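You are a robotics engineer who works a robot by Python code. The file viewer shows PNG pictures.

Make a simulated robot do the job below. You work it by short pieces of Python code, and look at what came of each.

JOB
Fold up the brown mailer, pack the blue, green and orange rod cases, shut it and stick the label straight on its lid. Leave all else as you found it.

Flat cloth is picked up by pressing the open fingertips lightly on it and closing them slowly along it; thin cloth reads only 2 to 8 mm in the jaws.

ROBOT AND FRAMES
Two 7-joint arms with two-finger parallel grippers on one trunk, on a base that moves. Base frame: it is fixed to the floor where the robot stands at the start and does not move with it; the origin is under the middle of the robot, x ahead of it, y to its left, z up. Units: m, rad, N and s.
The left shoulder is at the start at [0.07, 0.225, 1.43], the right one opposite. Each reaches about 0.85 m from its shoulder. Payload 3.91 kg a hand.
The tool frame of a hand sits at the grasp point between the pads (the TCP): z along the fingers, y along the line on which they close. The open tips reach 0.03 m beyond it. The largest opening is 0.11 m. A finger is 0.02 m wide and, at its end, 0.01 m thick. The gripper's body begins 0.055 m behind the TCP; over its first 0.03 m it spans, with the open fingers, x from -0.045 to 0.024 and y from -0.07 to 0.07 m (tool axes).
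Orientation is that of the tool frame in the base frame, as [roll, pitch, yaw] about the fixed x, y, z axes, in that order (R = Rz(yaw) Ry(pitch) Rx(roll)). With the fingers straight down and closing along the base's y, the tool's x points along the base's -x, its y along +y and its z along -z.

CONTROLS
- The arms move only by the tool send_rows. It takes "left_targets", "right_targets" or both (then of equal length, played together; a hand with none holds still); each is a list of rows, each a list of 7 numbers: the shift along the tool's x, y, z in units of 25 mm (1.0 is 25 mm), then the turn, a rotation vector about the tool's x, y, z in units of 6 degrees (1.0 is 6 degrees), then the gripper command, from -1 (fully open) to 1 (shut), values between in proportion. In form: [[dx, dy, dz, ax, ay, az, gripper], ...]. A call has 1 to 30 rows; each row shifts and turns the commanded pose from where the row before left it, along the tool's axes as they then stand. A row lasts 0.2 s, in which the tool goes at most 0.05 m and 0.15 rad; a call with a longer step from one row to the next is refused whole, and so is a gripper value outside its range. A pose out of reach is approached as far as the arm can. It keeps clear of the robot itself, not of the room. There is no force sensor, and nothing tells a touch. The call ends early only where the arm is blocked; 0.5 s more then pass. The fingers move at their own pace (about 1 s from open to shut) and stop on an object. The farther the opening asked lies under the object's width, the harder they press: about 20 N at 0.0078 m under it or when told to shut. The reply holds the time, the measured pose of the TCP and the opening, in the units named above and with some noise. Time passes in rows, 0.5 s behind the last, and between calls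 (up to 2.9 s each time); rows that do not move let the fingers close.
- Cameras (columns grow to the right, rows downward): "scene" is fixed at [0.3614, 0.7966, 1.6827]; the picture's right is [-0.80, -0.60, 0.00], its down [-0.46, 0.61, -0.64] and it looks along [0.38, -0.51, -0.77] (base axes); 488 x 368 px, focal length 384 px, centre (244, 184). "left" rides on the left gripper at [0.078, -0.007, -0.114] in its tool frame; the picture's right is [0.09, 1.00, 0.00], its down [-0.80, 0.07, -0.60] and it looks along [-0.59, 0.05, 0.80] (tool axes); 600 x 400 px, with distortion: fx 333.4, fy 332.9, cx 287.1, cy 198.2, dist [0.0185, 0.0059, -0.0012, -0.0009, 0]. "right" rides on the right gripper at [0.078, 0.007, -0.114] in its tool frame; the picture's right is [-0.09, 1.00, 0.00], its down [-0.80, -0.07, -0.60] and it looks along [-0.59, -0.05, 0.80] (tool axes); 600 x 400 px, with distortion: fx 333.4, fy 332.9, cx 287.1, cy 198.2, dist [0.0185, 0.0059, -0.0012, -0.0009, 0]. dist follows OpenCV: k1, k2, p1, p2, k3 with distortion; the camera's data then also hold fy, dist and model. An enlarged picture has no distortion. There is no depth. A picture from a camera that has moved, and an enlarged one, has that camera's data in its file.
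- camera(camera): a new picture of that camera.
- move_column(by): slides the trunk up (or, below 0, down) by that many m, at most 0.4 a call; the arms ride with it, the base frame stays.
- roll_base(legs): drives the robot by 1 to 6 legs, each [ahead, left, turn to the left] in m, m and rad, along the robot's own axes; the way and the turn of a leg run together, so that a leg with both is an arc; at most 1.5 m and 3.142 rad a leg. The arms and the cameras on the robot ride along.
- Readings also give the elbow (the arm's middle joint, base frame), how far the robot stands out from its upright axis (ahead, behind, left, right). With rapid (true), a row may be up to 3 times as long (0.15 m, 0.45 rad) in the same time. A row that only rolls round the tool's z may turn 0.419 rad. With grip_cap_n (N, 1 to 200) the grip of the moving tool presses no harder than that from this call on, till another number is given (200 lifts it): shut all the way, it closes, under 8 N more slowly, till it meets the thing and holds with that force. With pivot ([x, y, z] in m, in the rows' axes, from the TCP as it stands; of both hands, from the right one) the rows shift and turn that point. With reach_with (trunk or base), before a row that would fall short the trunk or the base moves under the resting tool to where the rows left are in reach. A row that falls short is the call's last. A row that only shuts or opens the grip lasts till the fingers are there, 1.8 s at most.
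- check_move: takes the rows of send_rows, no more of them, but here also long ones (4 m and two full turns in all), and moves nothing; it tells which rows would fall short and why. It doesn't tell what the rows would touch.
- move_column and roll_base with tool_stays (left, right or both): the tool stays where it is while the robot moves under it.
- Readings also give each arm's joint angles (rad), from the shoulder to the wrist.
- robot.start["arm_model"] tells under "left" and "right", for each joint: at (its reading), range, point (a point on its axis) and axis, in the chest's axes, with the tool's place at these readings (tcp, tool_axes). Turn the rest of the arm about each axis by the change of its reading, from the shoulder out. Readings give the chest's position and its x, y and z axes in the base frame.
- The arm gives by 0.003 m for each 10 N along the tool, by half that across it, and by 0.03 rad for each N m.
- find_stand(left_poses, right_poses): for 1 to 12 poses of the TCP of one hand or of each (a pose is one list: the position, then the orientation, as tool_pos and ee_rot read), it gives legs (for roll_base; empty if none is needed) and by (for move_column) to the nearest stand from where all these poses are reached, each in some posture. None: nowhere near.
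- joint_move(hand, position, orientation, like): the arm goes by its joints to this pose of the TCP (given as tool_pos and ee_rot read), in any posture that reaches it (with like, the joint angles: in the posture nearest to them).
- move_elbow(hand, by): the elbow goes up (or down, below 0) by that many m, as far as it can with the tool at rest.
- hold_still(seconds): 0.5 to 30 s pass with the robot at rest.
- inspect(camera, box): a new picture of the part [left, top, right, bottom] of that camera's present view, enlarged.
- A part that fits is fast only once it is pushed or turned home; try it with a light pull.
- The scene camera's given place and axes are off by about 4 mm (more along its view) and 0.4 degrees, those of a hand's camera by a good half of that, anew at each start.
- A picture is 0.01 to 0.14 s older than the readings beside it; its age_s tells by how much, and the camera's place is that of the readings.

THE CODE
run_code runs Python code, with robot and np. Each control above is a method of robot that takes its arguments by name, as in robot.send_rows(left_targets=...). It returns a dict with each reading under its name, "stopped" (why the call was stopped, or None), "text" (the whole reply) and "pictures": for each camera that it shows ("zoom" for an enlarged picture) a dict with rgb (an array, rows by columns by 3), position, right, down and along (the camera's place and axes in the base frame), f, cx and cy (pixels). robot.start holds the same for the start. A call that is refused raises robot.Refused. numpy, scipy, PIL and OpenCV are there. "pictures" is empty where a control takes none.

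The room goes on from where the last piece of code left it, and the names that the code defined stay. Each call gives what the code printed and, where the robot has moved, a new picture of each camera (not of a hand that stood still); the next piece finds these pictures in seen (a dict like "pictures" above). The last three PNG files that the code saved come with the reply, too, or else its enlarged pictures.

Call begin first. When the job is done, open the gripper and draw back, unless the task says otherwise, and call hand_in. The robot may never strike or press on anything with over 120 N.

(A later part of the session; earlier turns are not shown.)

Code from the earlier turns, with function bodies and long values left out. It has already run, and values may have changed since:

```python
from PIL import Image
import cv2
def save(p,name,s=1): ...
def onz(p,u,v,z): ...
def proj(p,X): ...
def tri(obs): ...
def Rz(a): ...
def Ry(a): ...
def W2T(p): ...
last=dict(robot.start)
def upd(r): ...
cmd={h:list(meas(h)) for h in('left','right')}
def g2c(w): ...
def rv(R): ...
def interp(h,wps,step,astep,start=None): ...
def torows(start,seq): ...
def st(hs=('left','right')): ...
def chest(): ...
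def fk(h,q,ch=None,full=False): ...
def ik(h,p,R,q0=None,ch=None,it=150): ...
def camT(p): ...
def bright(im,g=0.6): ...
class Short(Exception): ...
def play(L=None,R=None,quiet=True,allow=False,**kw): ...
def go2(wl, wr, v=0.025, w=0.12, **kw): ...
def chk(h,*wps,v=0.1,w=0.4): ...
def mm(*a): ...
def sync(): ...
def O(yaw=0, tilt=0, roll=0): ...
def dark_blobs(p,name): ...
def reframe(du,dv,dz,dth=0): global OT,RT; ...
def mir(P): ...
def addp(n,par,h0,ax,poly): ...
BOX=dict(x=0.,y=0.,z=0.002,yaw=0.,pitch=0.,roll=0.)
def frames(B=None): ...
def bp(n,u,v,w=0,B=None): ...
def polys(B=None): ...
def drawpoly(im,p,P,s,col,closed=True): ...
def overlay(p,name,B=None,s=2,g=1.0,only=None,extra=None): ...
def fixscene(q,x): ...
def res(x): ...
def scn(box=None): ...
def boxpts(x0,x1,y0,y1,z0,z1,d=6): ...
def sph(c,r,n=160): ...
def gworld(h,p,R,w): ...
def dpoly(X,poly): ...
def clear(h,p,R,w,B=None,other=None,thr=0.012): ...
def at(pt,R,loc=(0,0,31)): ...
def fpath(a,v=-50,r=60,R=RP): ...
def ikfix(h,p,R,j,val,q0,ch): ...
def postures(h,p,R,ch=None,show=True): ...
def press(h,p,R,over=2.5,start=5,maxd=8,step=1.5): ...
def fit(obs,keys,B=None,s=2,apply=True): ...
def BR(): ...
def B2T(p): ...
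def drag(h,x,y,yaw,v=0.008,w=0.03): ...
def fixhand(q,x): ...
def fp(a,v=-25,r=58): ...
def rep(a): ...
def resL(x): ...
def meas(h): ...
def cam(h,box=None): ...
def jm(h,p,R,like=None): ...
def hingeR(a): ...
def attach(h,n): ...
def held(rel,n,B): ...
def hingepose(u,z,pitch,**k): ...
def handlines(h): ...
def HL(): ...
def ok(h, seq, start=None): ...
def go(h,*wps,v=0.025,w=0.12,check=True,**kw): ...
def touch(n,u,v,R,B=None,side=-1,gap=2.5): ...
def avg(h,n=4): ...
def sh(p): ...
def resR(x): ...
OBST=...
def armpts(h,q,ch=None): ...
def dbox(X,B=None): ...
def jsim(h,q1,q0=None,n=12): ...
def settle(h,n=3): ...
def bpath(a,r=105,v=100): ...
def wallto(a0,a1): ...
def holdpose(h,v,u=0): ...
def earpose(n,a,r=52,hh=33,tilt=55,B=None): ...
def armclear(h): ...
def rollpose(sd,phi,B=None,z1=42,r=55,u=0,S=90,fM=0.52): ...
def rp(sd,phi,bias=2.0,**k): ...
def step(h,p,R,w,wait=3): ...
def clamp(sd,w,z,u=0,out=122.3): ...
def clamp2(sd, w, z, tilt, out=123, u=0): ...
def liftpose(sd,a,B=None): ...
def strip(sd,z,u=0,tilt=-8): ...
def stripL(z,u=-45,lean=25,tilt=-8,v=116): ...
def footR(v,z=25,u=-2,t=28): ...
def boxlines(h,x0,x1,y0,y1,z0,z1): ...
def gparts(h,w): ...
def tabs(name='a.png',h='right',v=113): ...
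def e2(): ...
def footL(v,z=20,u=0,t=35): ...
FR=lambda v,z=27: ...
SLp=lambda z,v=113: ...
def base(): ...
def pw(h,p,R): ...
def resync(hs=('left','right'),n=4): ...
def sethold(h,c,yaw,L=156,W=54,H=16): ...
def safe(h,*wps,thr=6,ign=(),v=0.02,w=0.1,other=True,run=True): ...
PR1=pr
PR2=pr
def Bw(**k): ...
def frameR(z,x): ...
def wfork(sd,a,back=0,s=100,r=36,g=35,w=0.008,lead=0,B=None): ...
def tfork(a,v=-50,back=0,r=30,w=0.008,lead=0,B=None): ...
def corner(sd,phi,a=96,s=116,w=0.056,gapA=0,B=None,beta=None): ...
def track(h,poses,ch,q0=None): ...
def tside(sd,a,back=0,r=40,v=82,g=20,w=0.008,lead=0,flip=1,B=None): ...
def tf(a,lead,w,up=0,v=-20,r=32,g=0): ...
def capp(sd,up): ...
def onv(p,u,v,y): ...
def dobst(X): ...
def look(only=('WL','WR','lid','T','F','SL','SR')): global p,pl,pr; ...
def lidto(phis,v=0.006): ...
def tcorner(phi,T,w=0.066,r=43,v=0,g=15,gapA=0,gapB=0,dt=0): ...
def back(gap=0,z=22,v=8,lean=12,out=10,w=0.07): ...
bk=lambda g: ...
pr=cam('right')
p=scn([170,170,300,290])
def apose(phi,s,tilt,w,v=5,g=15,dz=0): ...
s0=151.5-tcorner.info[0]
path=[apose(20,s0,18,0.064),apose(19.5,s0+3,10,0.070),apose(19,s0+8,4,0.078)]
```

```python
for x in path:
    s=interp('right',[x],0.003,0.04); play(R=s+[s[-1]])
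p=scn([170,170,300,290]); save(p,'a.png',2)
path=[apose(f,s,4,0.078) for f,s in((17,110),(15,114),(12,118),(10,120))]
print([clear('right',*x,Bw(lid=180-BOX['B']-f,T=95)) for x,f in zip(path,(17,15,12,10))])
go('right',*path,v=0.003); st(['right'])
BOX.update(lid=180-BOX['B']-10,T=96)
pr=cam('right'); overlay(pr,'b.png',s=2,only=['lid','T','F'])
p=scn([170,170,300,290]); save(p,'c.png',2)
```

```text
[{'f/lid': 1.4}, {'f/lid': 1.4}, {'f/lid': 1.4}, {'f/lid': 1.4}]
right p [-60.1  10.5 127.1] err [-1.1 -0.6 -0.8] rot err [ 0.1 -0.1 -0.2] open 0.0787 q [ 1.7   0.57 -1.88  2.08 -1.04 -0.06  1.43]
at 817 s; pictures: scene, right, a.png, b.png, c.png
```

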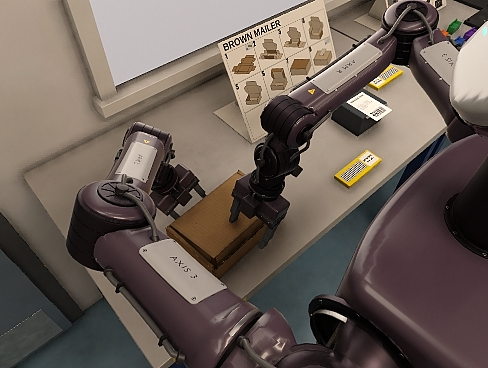

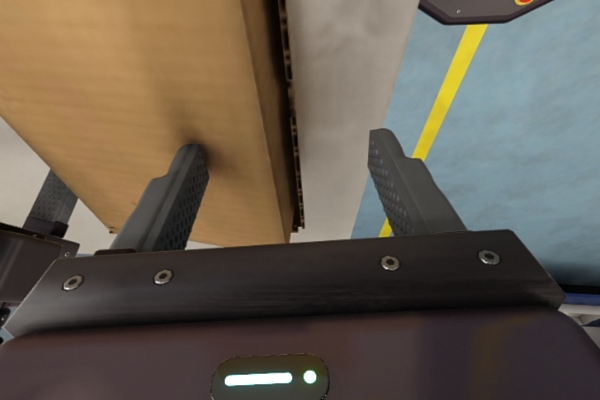

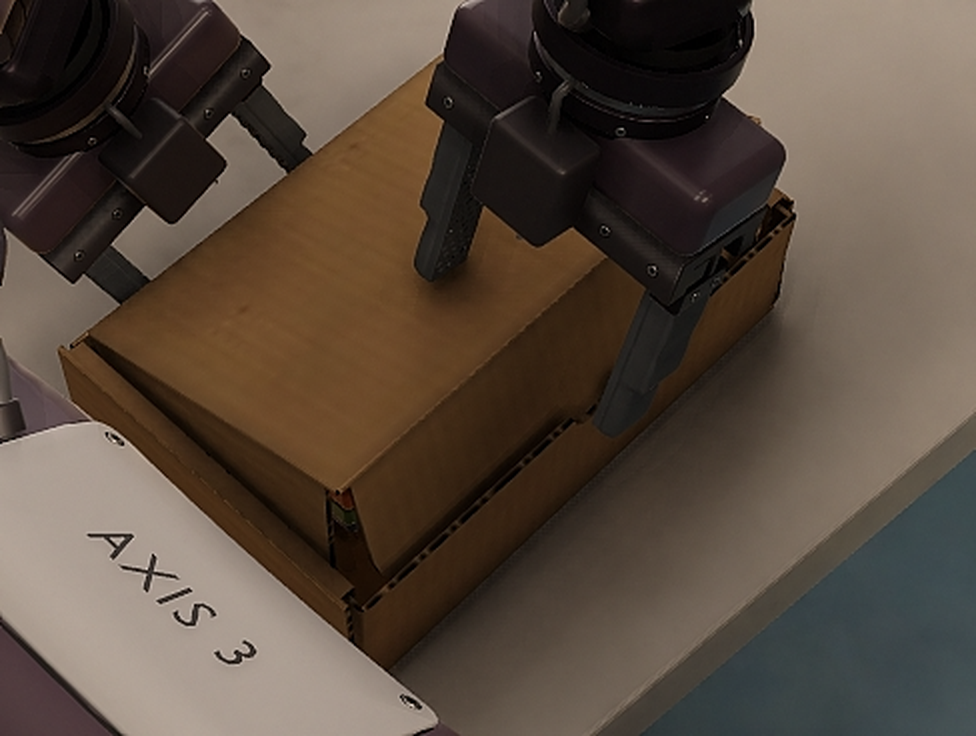

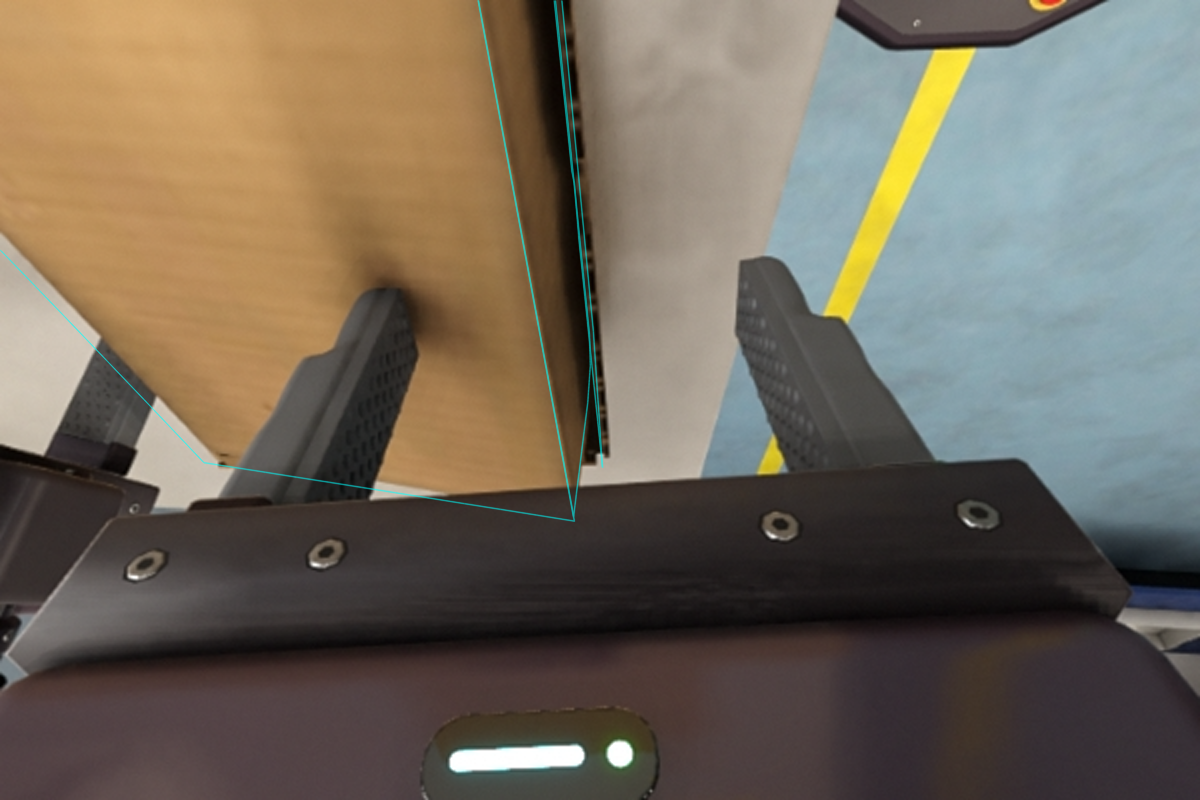

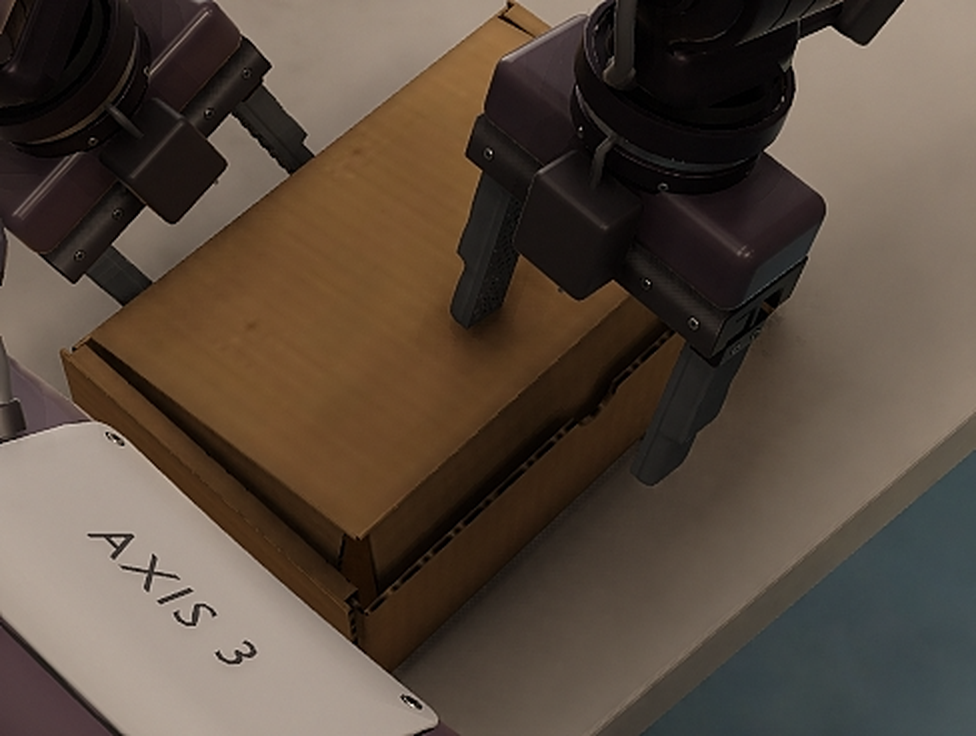

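```python
go('left',bk(14),v=0.005)
xb=bk(14)
safe('left',(xb[0]+mm(10,40,80),xb[1]),(mm(80,250,170),O(-140,25,0)),(mm(10,300,130),O(-90,55,0),0.10))
for f in(7,4,2,0,-1.5):
    go('right',apose(f,122,4,0.078),v=0.003); print(f,np.round((meas('right')[0]-cmd['right'][0])*1000,1))
BOX.update(lid=180-BOX['B']-0,T=88)
pl=cam('left'); overlay(pl,'a.png',g=0.6,s=2,only=['lid','SL','F'])
p=scn([170,170,300,290]); save(p,'c.png',2)
```

```text
left clear {}
7 [-0.2  0.7 -1.8]
4 [-0.7  1.1 -2.7]
2 [-2.3  1.7 -1.6]
0 [-1.2  1.2 -0.6]
-1.5 [-1.5  0.5 -2.1]
at 827 s; pictures: scene, right, left, a.png, c.png
```

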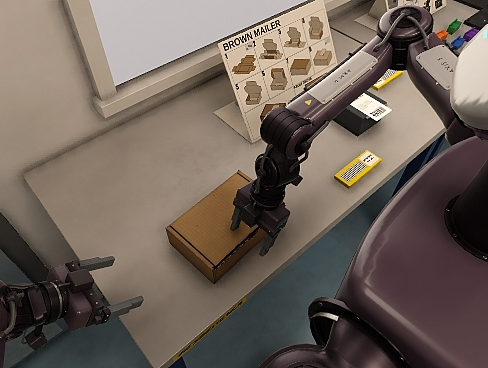

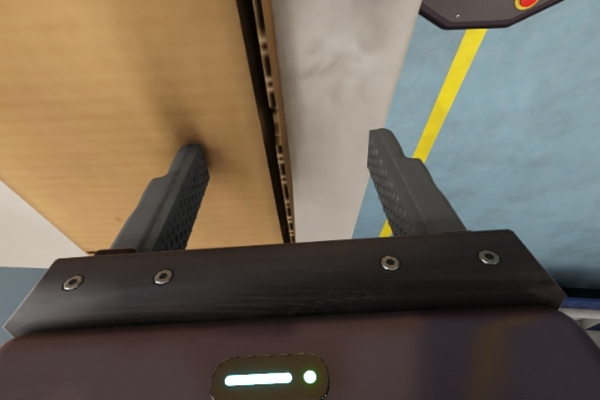

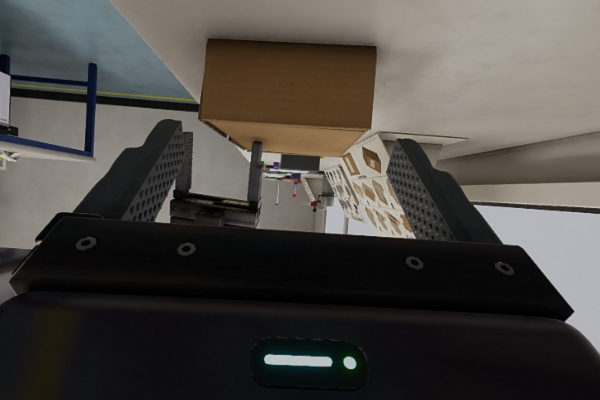

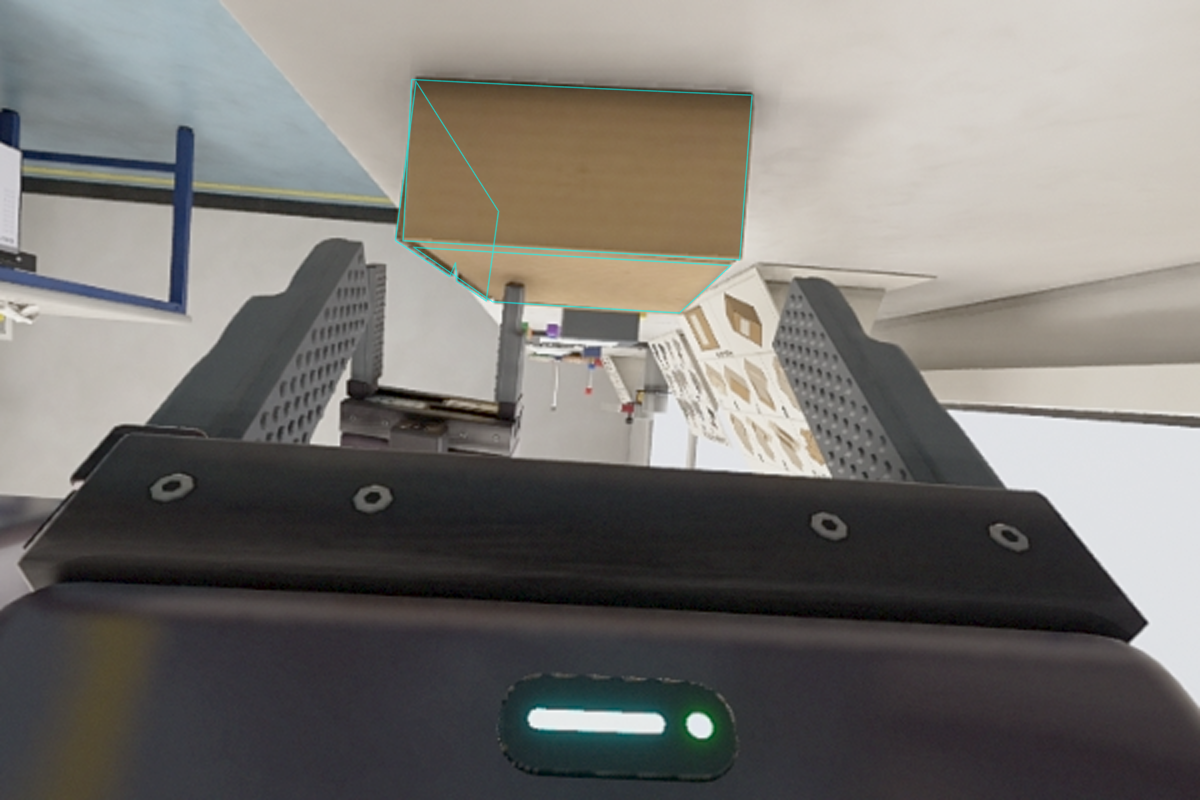

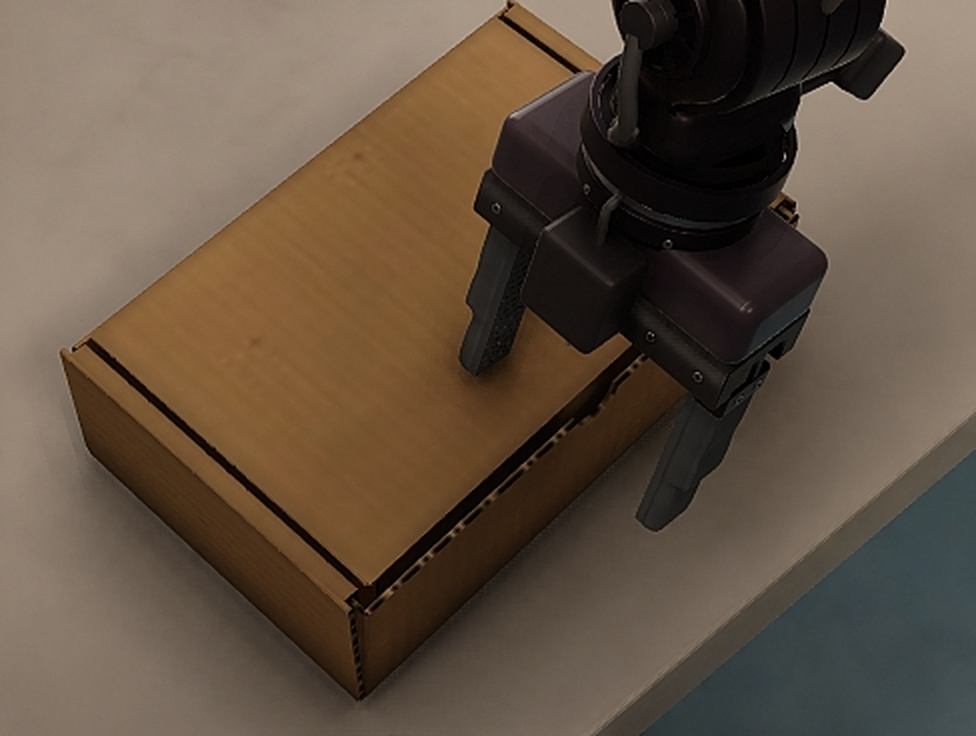

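```python
def side(): 
    z=cam('left',[190,100,390,170]); return bright(z['rgb'],0.55)[::-1,::-1]
ims=[side()]
for f in(-2.5,-3.5,-4.5,-5.5):
    go('right',apose(f,122,4,0.078),v=0.002); e=(meas('right')[0]-cmd['right'][0])*1000; print(f,np.round(e,1))
    if e[2]>1.5: break
upd(robot.hold_still(seconds=3)); ims.append(side())
Image.fromarray(cv2.resize(np.vstack(ims),None,fx=2,fy=2,interpolation=cv2.INTER_CUBIC)).save('a.png')
```

```text
-2.5 [-1.8  0.5 -1. ]
-3.5 [-0.2  2.1 -1. ]
-4.5 [-0.4  2.2  0.6]
-5.5 [-1.1  2.1  3.4]
at 833 s; pictures: scene, right, a.png
```

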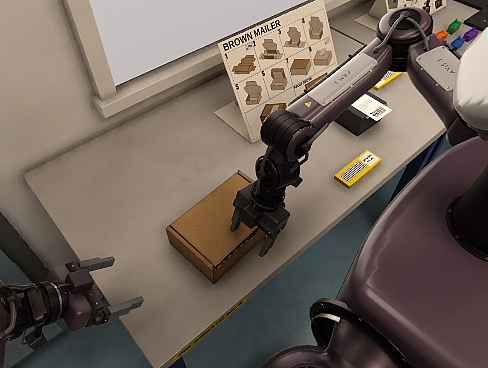

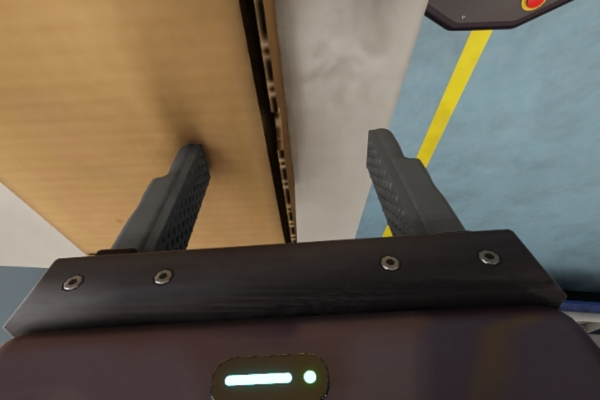

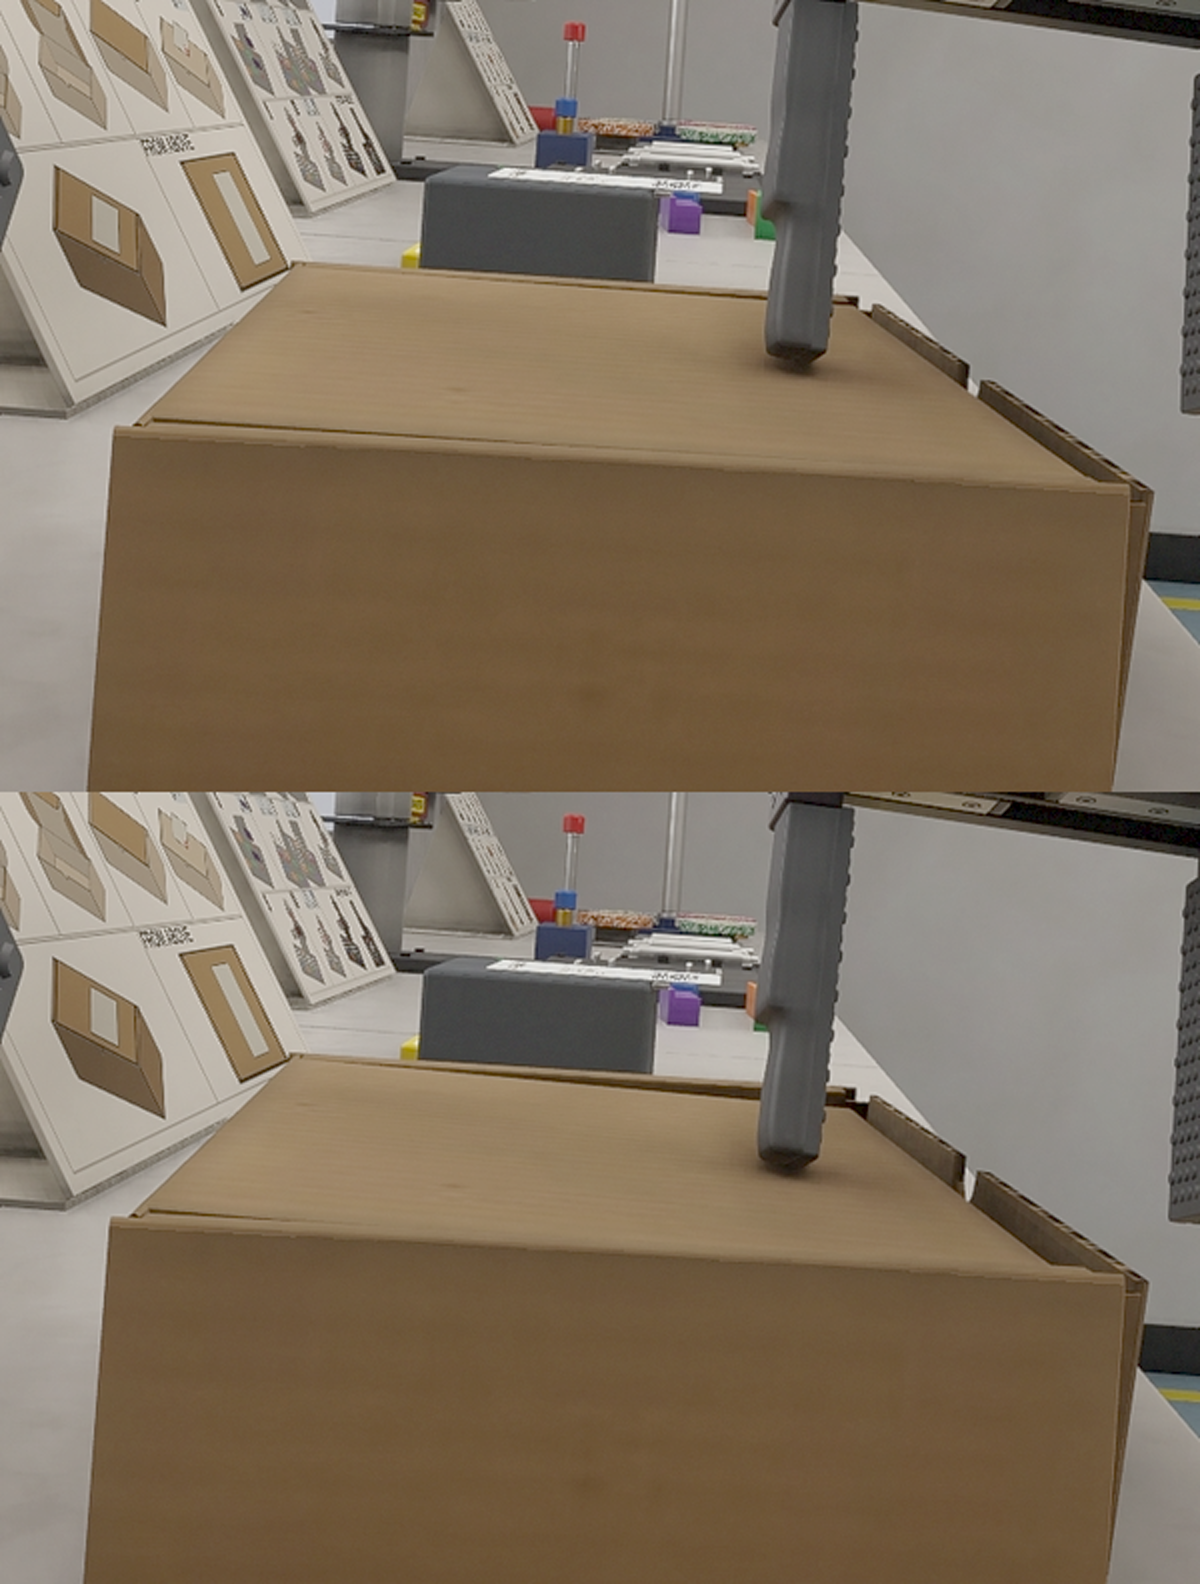

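```python
go('right',apose(-2,122,4,0.078),apose(1,122,4,0.078),apose(1,122,4,0.078,dz=18),v=0.002)
upd(robot.hold_still(seconds=1)); ims=[side()]
upd(robot.hold_still(seconds=10)); ims.append(side())
Image.fromarray(cv2.resize(np.vstack(ims),None,fx=2,fy=2,interpolation=cv2.INTER_CUBIC)).save('a.png')
```

```text
at 848 s; pictures: scene, right, a.png
```

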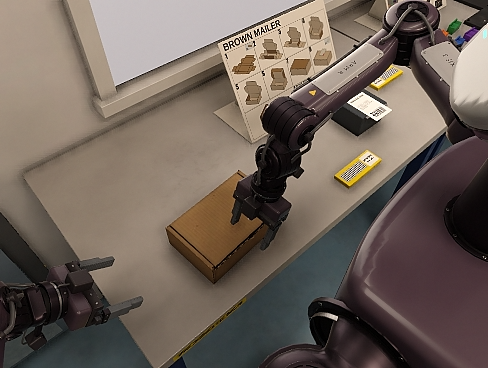

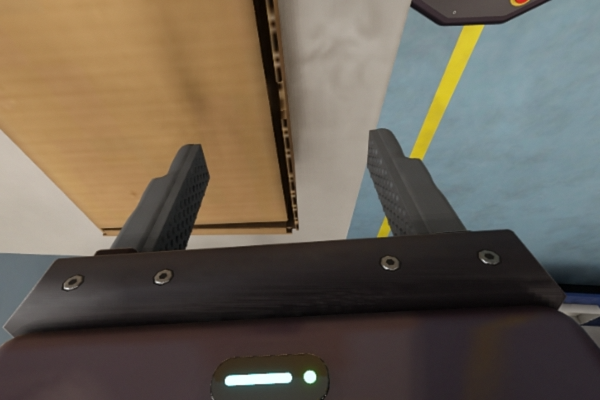

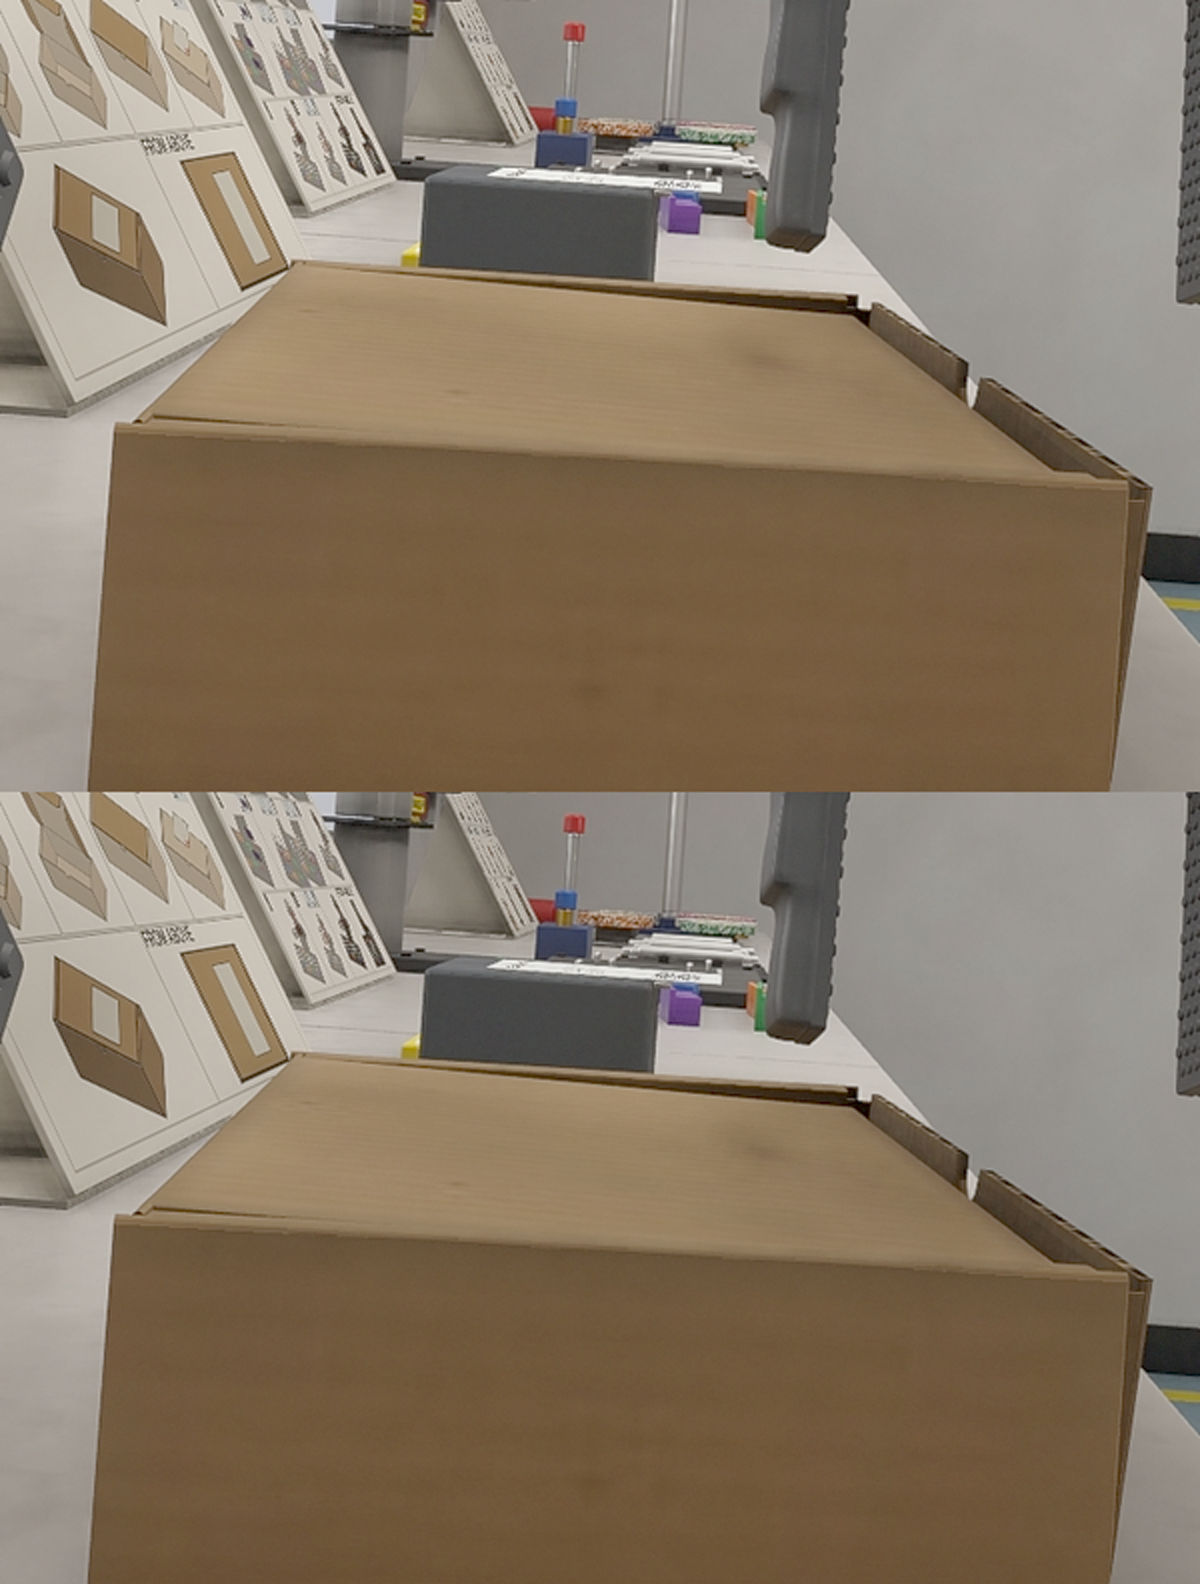

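```python
BOX.update(lid=180-BOX['B']+2,T=88)
for a,b in(((82,170),(93,134)),((403,233),(181,448)),((418,44),(373,433))):
    print(tri([(PR1,a[0]/2,a[1]/2),(PR2,b[0]/2,b[1]/2)]))
x=cmd['right']; safe('right',(x[0]+mm(0,-30,50),x[1]),(mm(-60,-220,210),O(90,15,0)))
p=scn([290,55,345,110]); save(p,'a.png',2)
p=scn([325,80,400,140]); save(p,'b.png',2)
```

```text
(array([ 0.1096, -0.5344,  0.0796]), [0.0009014547497584497, 0.0009014547497585235])
(array([-0.0017, -0.5329,  0.0768]), [0.0009090914351227746, 0.0009090914351227857])
(array([-0.0015, -0.6072,  0.0765]), [0.0011137761750077396, 0.0011137761750079909])
right clear {}
at 852 s; pictures: scene, right, a.png, b.png
```

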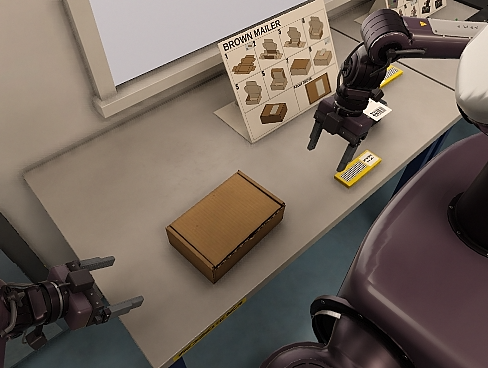

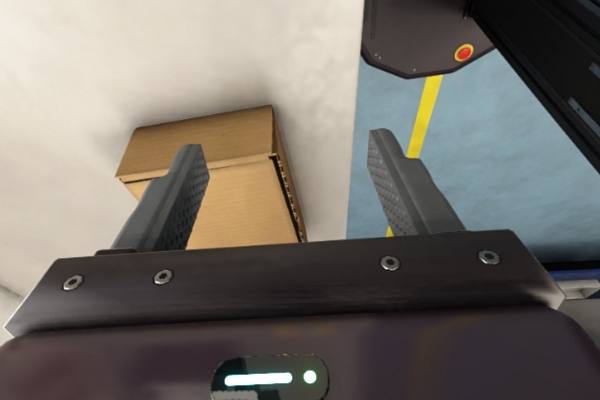

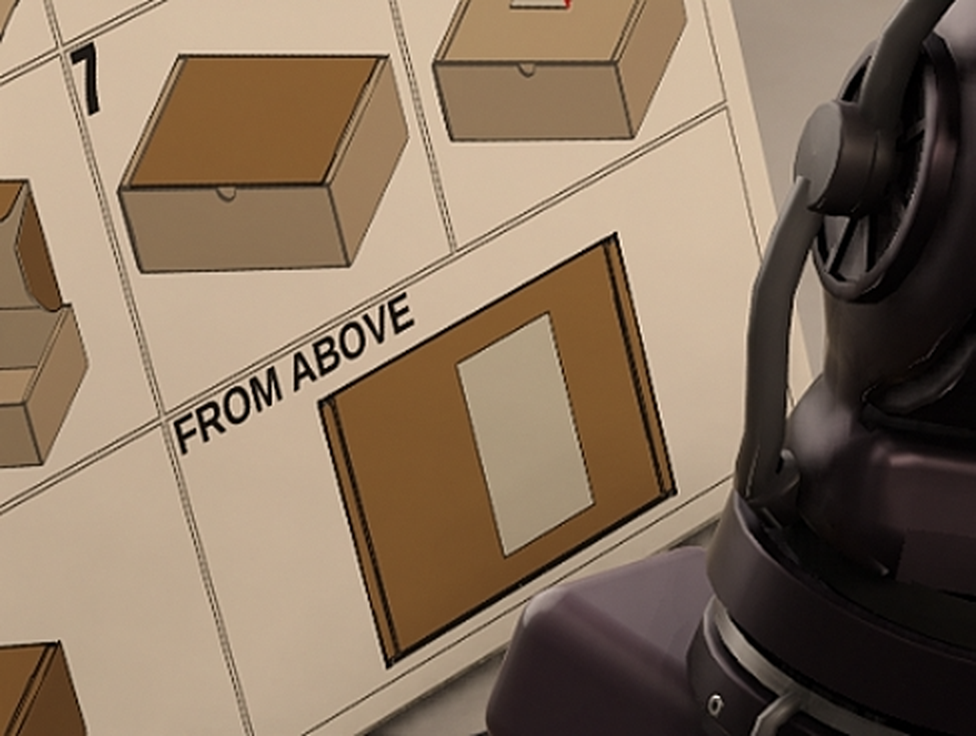

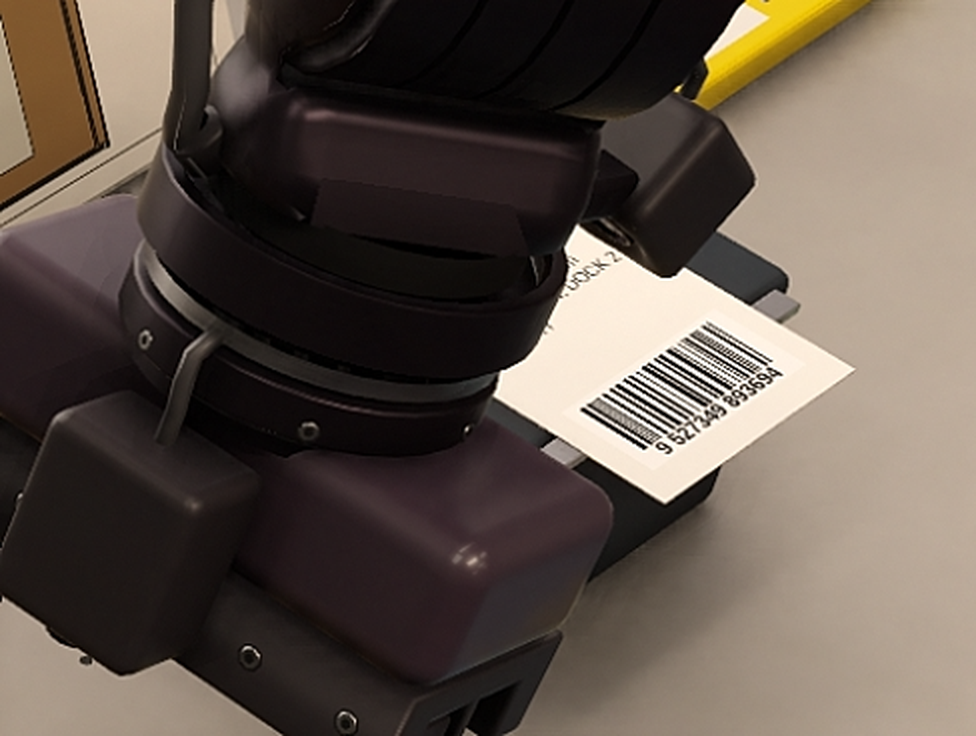

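```python
src=np.float32([(320,402),(616,234),(676,492),(388,667)]); dst=np.float32([(78,122),(78,-122),(-78,-122),(-78,122)])
H=cv2.getPerspectiveTransform(src,dst)
L=cv2.perspectiveTransform(np.float32([[(457,363),(549,312),(595,503),(505,556),(521,585)]]),H)[0]; print(np.round(L,1),L[:4].mean(0))
p=scn([290,55,345,110]); im=cv2.resize(p['rgb'],None,fx=2,fy=2,interpolation=cv2.INTER_CUBIC)
H2=cv2.getPerspectiveTransform(src,np.float32([(60,60),(792,60),(792,528),(60,528)])); Image.fromarray(cv2.warpPerspective(im,H2,(852,588))).save('a.png')
p=scn([250,92,300,130]); save(p,'b.png',2)
```

```text
[[ 58.1  18.3]
 [ 57.2 -58. ]
 [-57.6 -58.3]
 [-57.   18. ]
 [-77.4  11.5]] [  0.1663 -20.0073]
at 852 s; pictures: a.png, b.png
```

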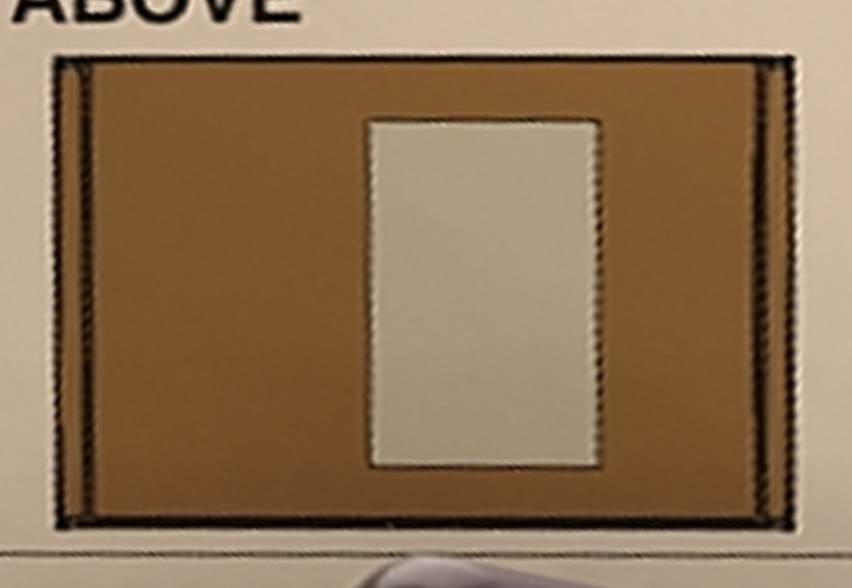

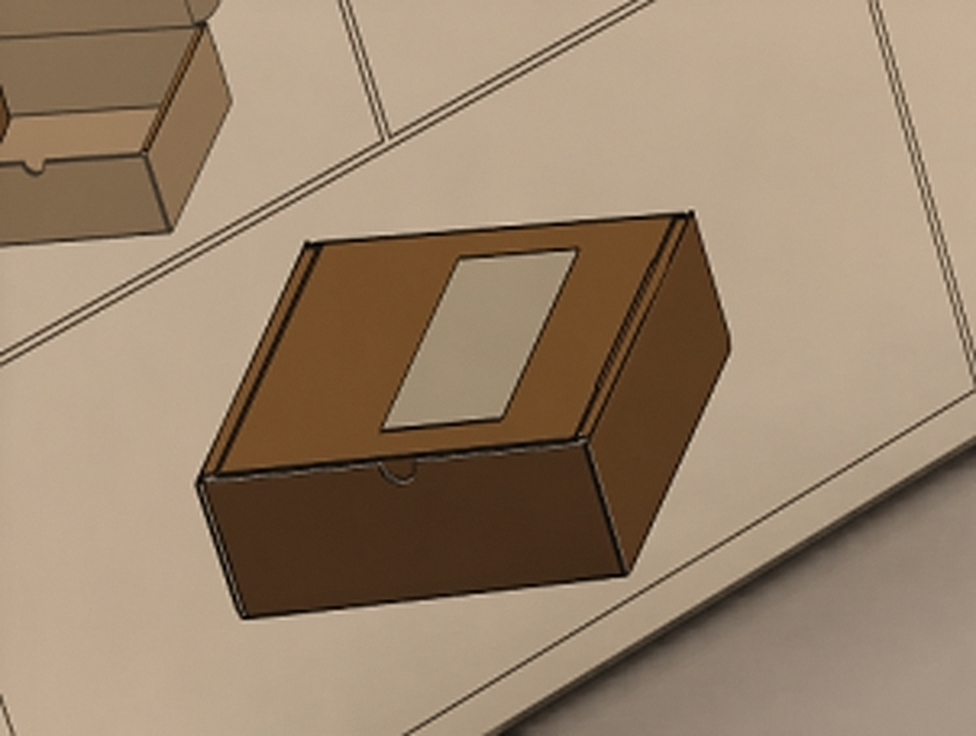

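```python
def HP(g,pitch=0,yaw=0):
    gg=np.radians(g); return Rz(np.radians(yaw))@Ry(np.radians(pitch))@frameR([np.cos(gg),np.sin(gg),0],[np.sin(gg),-np.cos(gg),0])
cp,cR=chest(); print(np.round(cp*1000),base())
q0=np.array([0.92,0.66,-2.01,1.7,1.23,-0.14,-0.81])
for g in(15,25,35):
  for bu,bv,bz in((-540,-480,350),(-540,-550,350),(-600,-550,350),(-540,-550,430)):
    R=HP(g); ch=(mm(bu,bv,bz),np.eye(3))
    print(g,bu,bv,bz,track('right',[(at(mm(-40,-590,77),R),R),(at(mm(16,-570,77),R),R),(at(mm(0,-570,140),HP(g,10)),HP(g,10))],ch,q0=q0))
```

```text
[-448.   17.  431.] (array([-453.,   12.]), np.float64(3.6))
15 -540 -480 350 (np.float64(0.0), array([1.18, 1.07, 1.53, 0.27, 0.63, 1.35, 1.85]))
15 -540 -550 350 (np.float64(0.0), array([1.16, 0.83, 1.53, 0.37, 0.65, 1.33, 1.63]))
15 -600 -550 350 (np.float64(0.0), array([1.38, 0.82, 1.48, 0.54, 0.69, 1.31, 1.8 ]))
15 -540 -550 430 (np.float64(0.0), array([1.12, 0.77, 1.54, 0.55, 0.67, 1.56, 1.71]))
25 -540 -480 350 (np.float64(0.0), array([1.36, 1.25, 1.39, 0.28, 0.72, 1.51, 2.08]))
25 -540 -550 350 (np.float64(0.0), array([1.35, 1.03, 1.39, 0.34, 0.74, 1.4 , 1.89]))
25 -600 -550 350 (np.float64(0.0), array([1.53, 0.97, 1.36, 0.52, 0.81, 1.43, 2.04]))
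25 -540 -550 430 (np.float64(0.0), array([1.26, 0.92, 1.42, 0.52, 0.75, 1.62, 1.92]))
35 -540 -480 350 (np.float64(0.0), array([1.48, 1.36, 1.33, 0.33, 0.85, 1.74, 2.24]))
35 -540 -550 350 (np.float64(0.0), array([1.49, 1.16, 1.32, 0.37, 0.88, 1.58, 2.09]))
35 -600 -550 350 (np.float64(0.0), array([1.64, 1.08, 1.32, 0.56, 0.97, 1.64, 2.2 ]))
35 -540 -550 430 (np.float64(0.0), array([1.38, 1.04, 1.34, 0.54, 0.86, 1.77, 2.06]))
at 852 s; pictures: none, as the robot has not moved
```

```python
OBST['printer']=(0.024,0.14,-0.63,-0.51,0,0.079); OBST['label']=(-0.003,0.03,-0.608,-0.532,0.074,0.08)
safe('left',(mm(-20,330,220),O(-90,30,0),0.0),(mm(-40,330,230),O(-140,10,0)))
h=np.radians(base()[1]); d=Rz(-h)@mm(-570-base()[0][0],-470-base()[0][1],0)
r=upd(robot.roll_base(legs=[[float(d[0]),0,0],[0,float(d[1]),float(-h*0.0)]])); print(r['stopped'],base())
sync(); resync(n=3); st()
RH=HP(25)
safe('right',(mm(-120,-680,200),HP(40,50)),(at(mm(-60,-600,140),HP(25,20)),HP(25,20),0.04),run=False)
```

```text
left clear {}
None (array([-572., -467.]), np.float64(3.0))
left resync [-0.1 -1.3  1.4] [ 0.  0. -0.]
right resync [-1.4 -0.8 -1.2] [-0. -0.  0.]
left p [-157.  -157.9  230.5] err [ 0. -0.  0.] rot err [-0.  0.  0.] open 0.0 q [ 2.27  1.   -2.26  1.89 -1.41  0.48 -0.15]
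right p [-184.4 -708.9  206.2] err [ 0. -0.  0.] rot err [ 0.  0. -0.] open 0.0782 q [ 1.92  1.36 -1.82  2.22 -1.39  0.26  0.95]
right clear {}
at 861 s; pictures: scene, right, left
```

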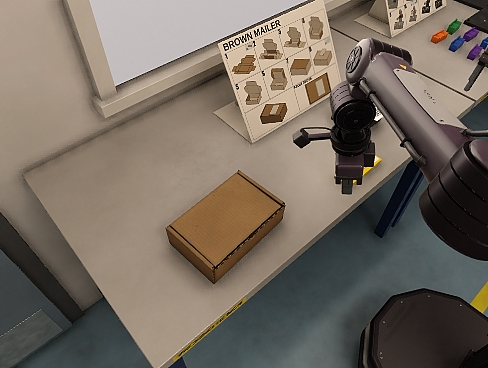

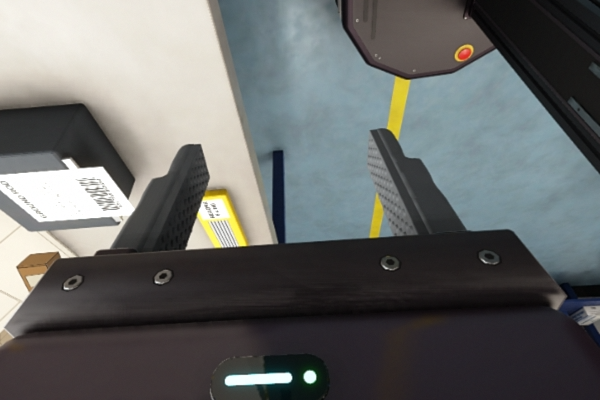

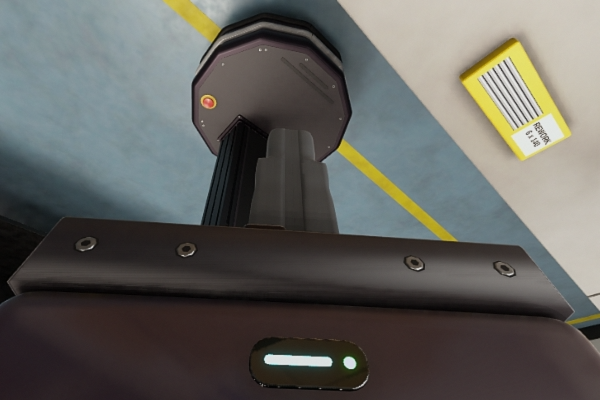

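```python
safe('right',(mm(-80,-640,190),HP(35,55)),(at(mm(-20,-590,140),HP(25,35)),HP(25,35),0.04))
PA=cam('right'); save(PA,'a.png',2)
safe('right',(at(mm(-35,-592,90),HP(25,8)),HP(25,8)),(at(mm(-35,-592,80),RH),RH),v=0.012,w=0.08)
PB=cam('right'); save(PB,'b.png',2); st(['right']); print(np.round(fk('right',last['right_joint angles'],full=True)[2]*1000))
```

```text
right clear {}
right clear {}
right p [ -62.8 -604.3   80.4] err [0.3 0.8 0.4] rot err [-0.1  0.   0.2] open 0.0401 q [ 0.9   0.88 -2.14  1.74  1.23 -0.23 -0.58]
[[-493. -621.  430.]
 [-489. -691.  430.]
 [-441. -758.  394.]
 [-325. -904.  295.]
 [-299. -728.   72.]
 [-239. -684.   81.]
 [-189. -660.   81.]]
at 866 s; pictures: scene, right, a.png, b.png
```

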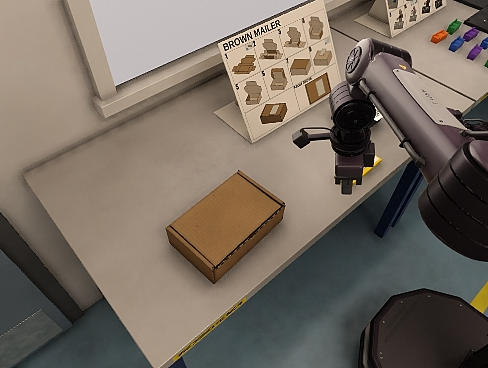

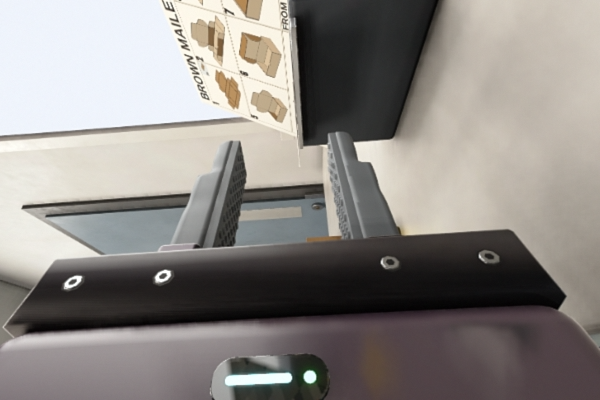

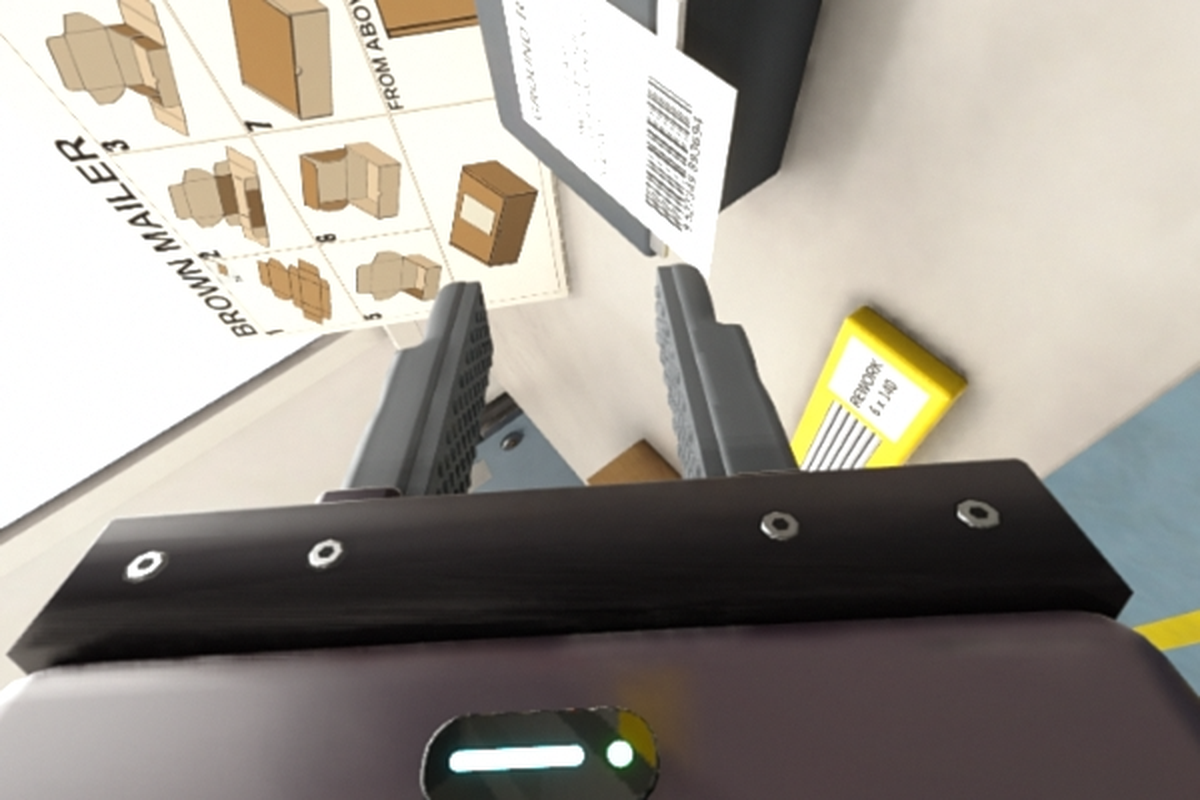

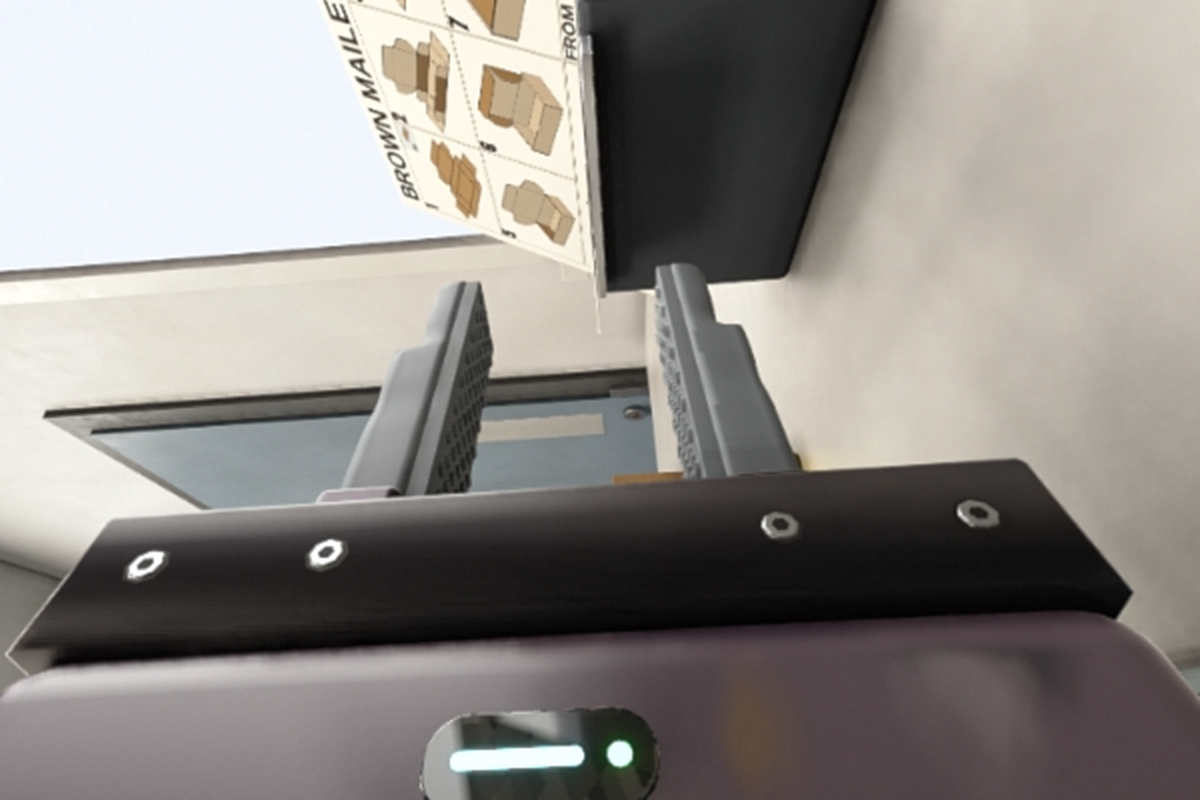

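```python
z=cam('right',[240,10,360,180]); save(z,'a.png',2); print(z['rgb'].shape)
print(tri([(PA,709/2,278/2),(PB,598/2,333/2)]))
for zz in(0.074,0.076,0.078):
    print(zz,[np.round(onz(PA,a/2,b/2,zz)*1000,1) for a,b in((709,278),(737,90),(517,130),(668,256),(683,50))],np.round(proj(PB,np.array([-0.002,-0.533,zz]))*2),np.round(proj(PB,np.array([-0.002,-0.607,zz]))*2))
```

```text
(396, 600, 3)
(array([-0.0031, -0.5335,  0.0768]), [0.00033893527499527135, 0.00033893527499526604])
0.074 [array([  -0.5, -529.3,   74. ]), array([  -0.4, -605.4,   74. ]), array([ 124.5, -518.2,   74. ]), array([  21.3, -522.2,   74. ]), array([  20.6, -606.4,   74. ])] [[606. 329.]] [[595. 158.]]
0.076 [array([  -2.2, -532.5,   76. ]), array([  -2.1, -607.3,   76. ]), array([ 120.7, -521.6,   76. ]), array([  19.2, -525.6,   76. ]), array([  18.6, -608.3,   76. ])] [[600. 330.]] [[587. 159.]]
0.078 [array([  -3.9, -535.7,   78. ]), array([  -3.8, -609.2,   78. ]), array([ 116.9, -525. ,   78. ]), array([  17.1, -528.9,   78. ]), array([  16.5, -610.2,   78. ])] [[595. 330.]] [[579. 160.]]
at 866 s; pictures: a.png
```

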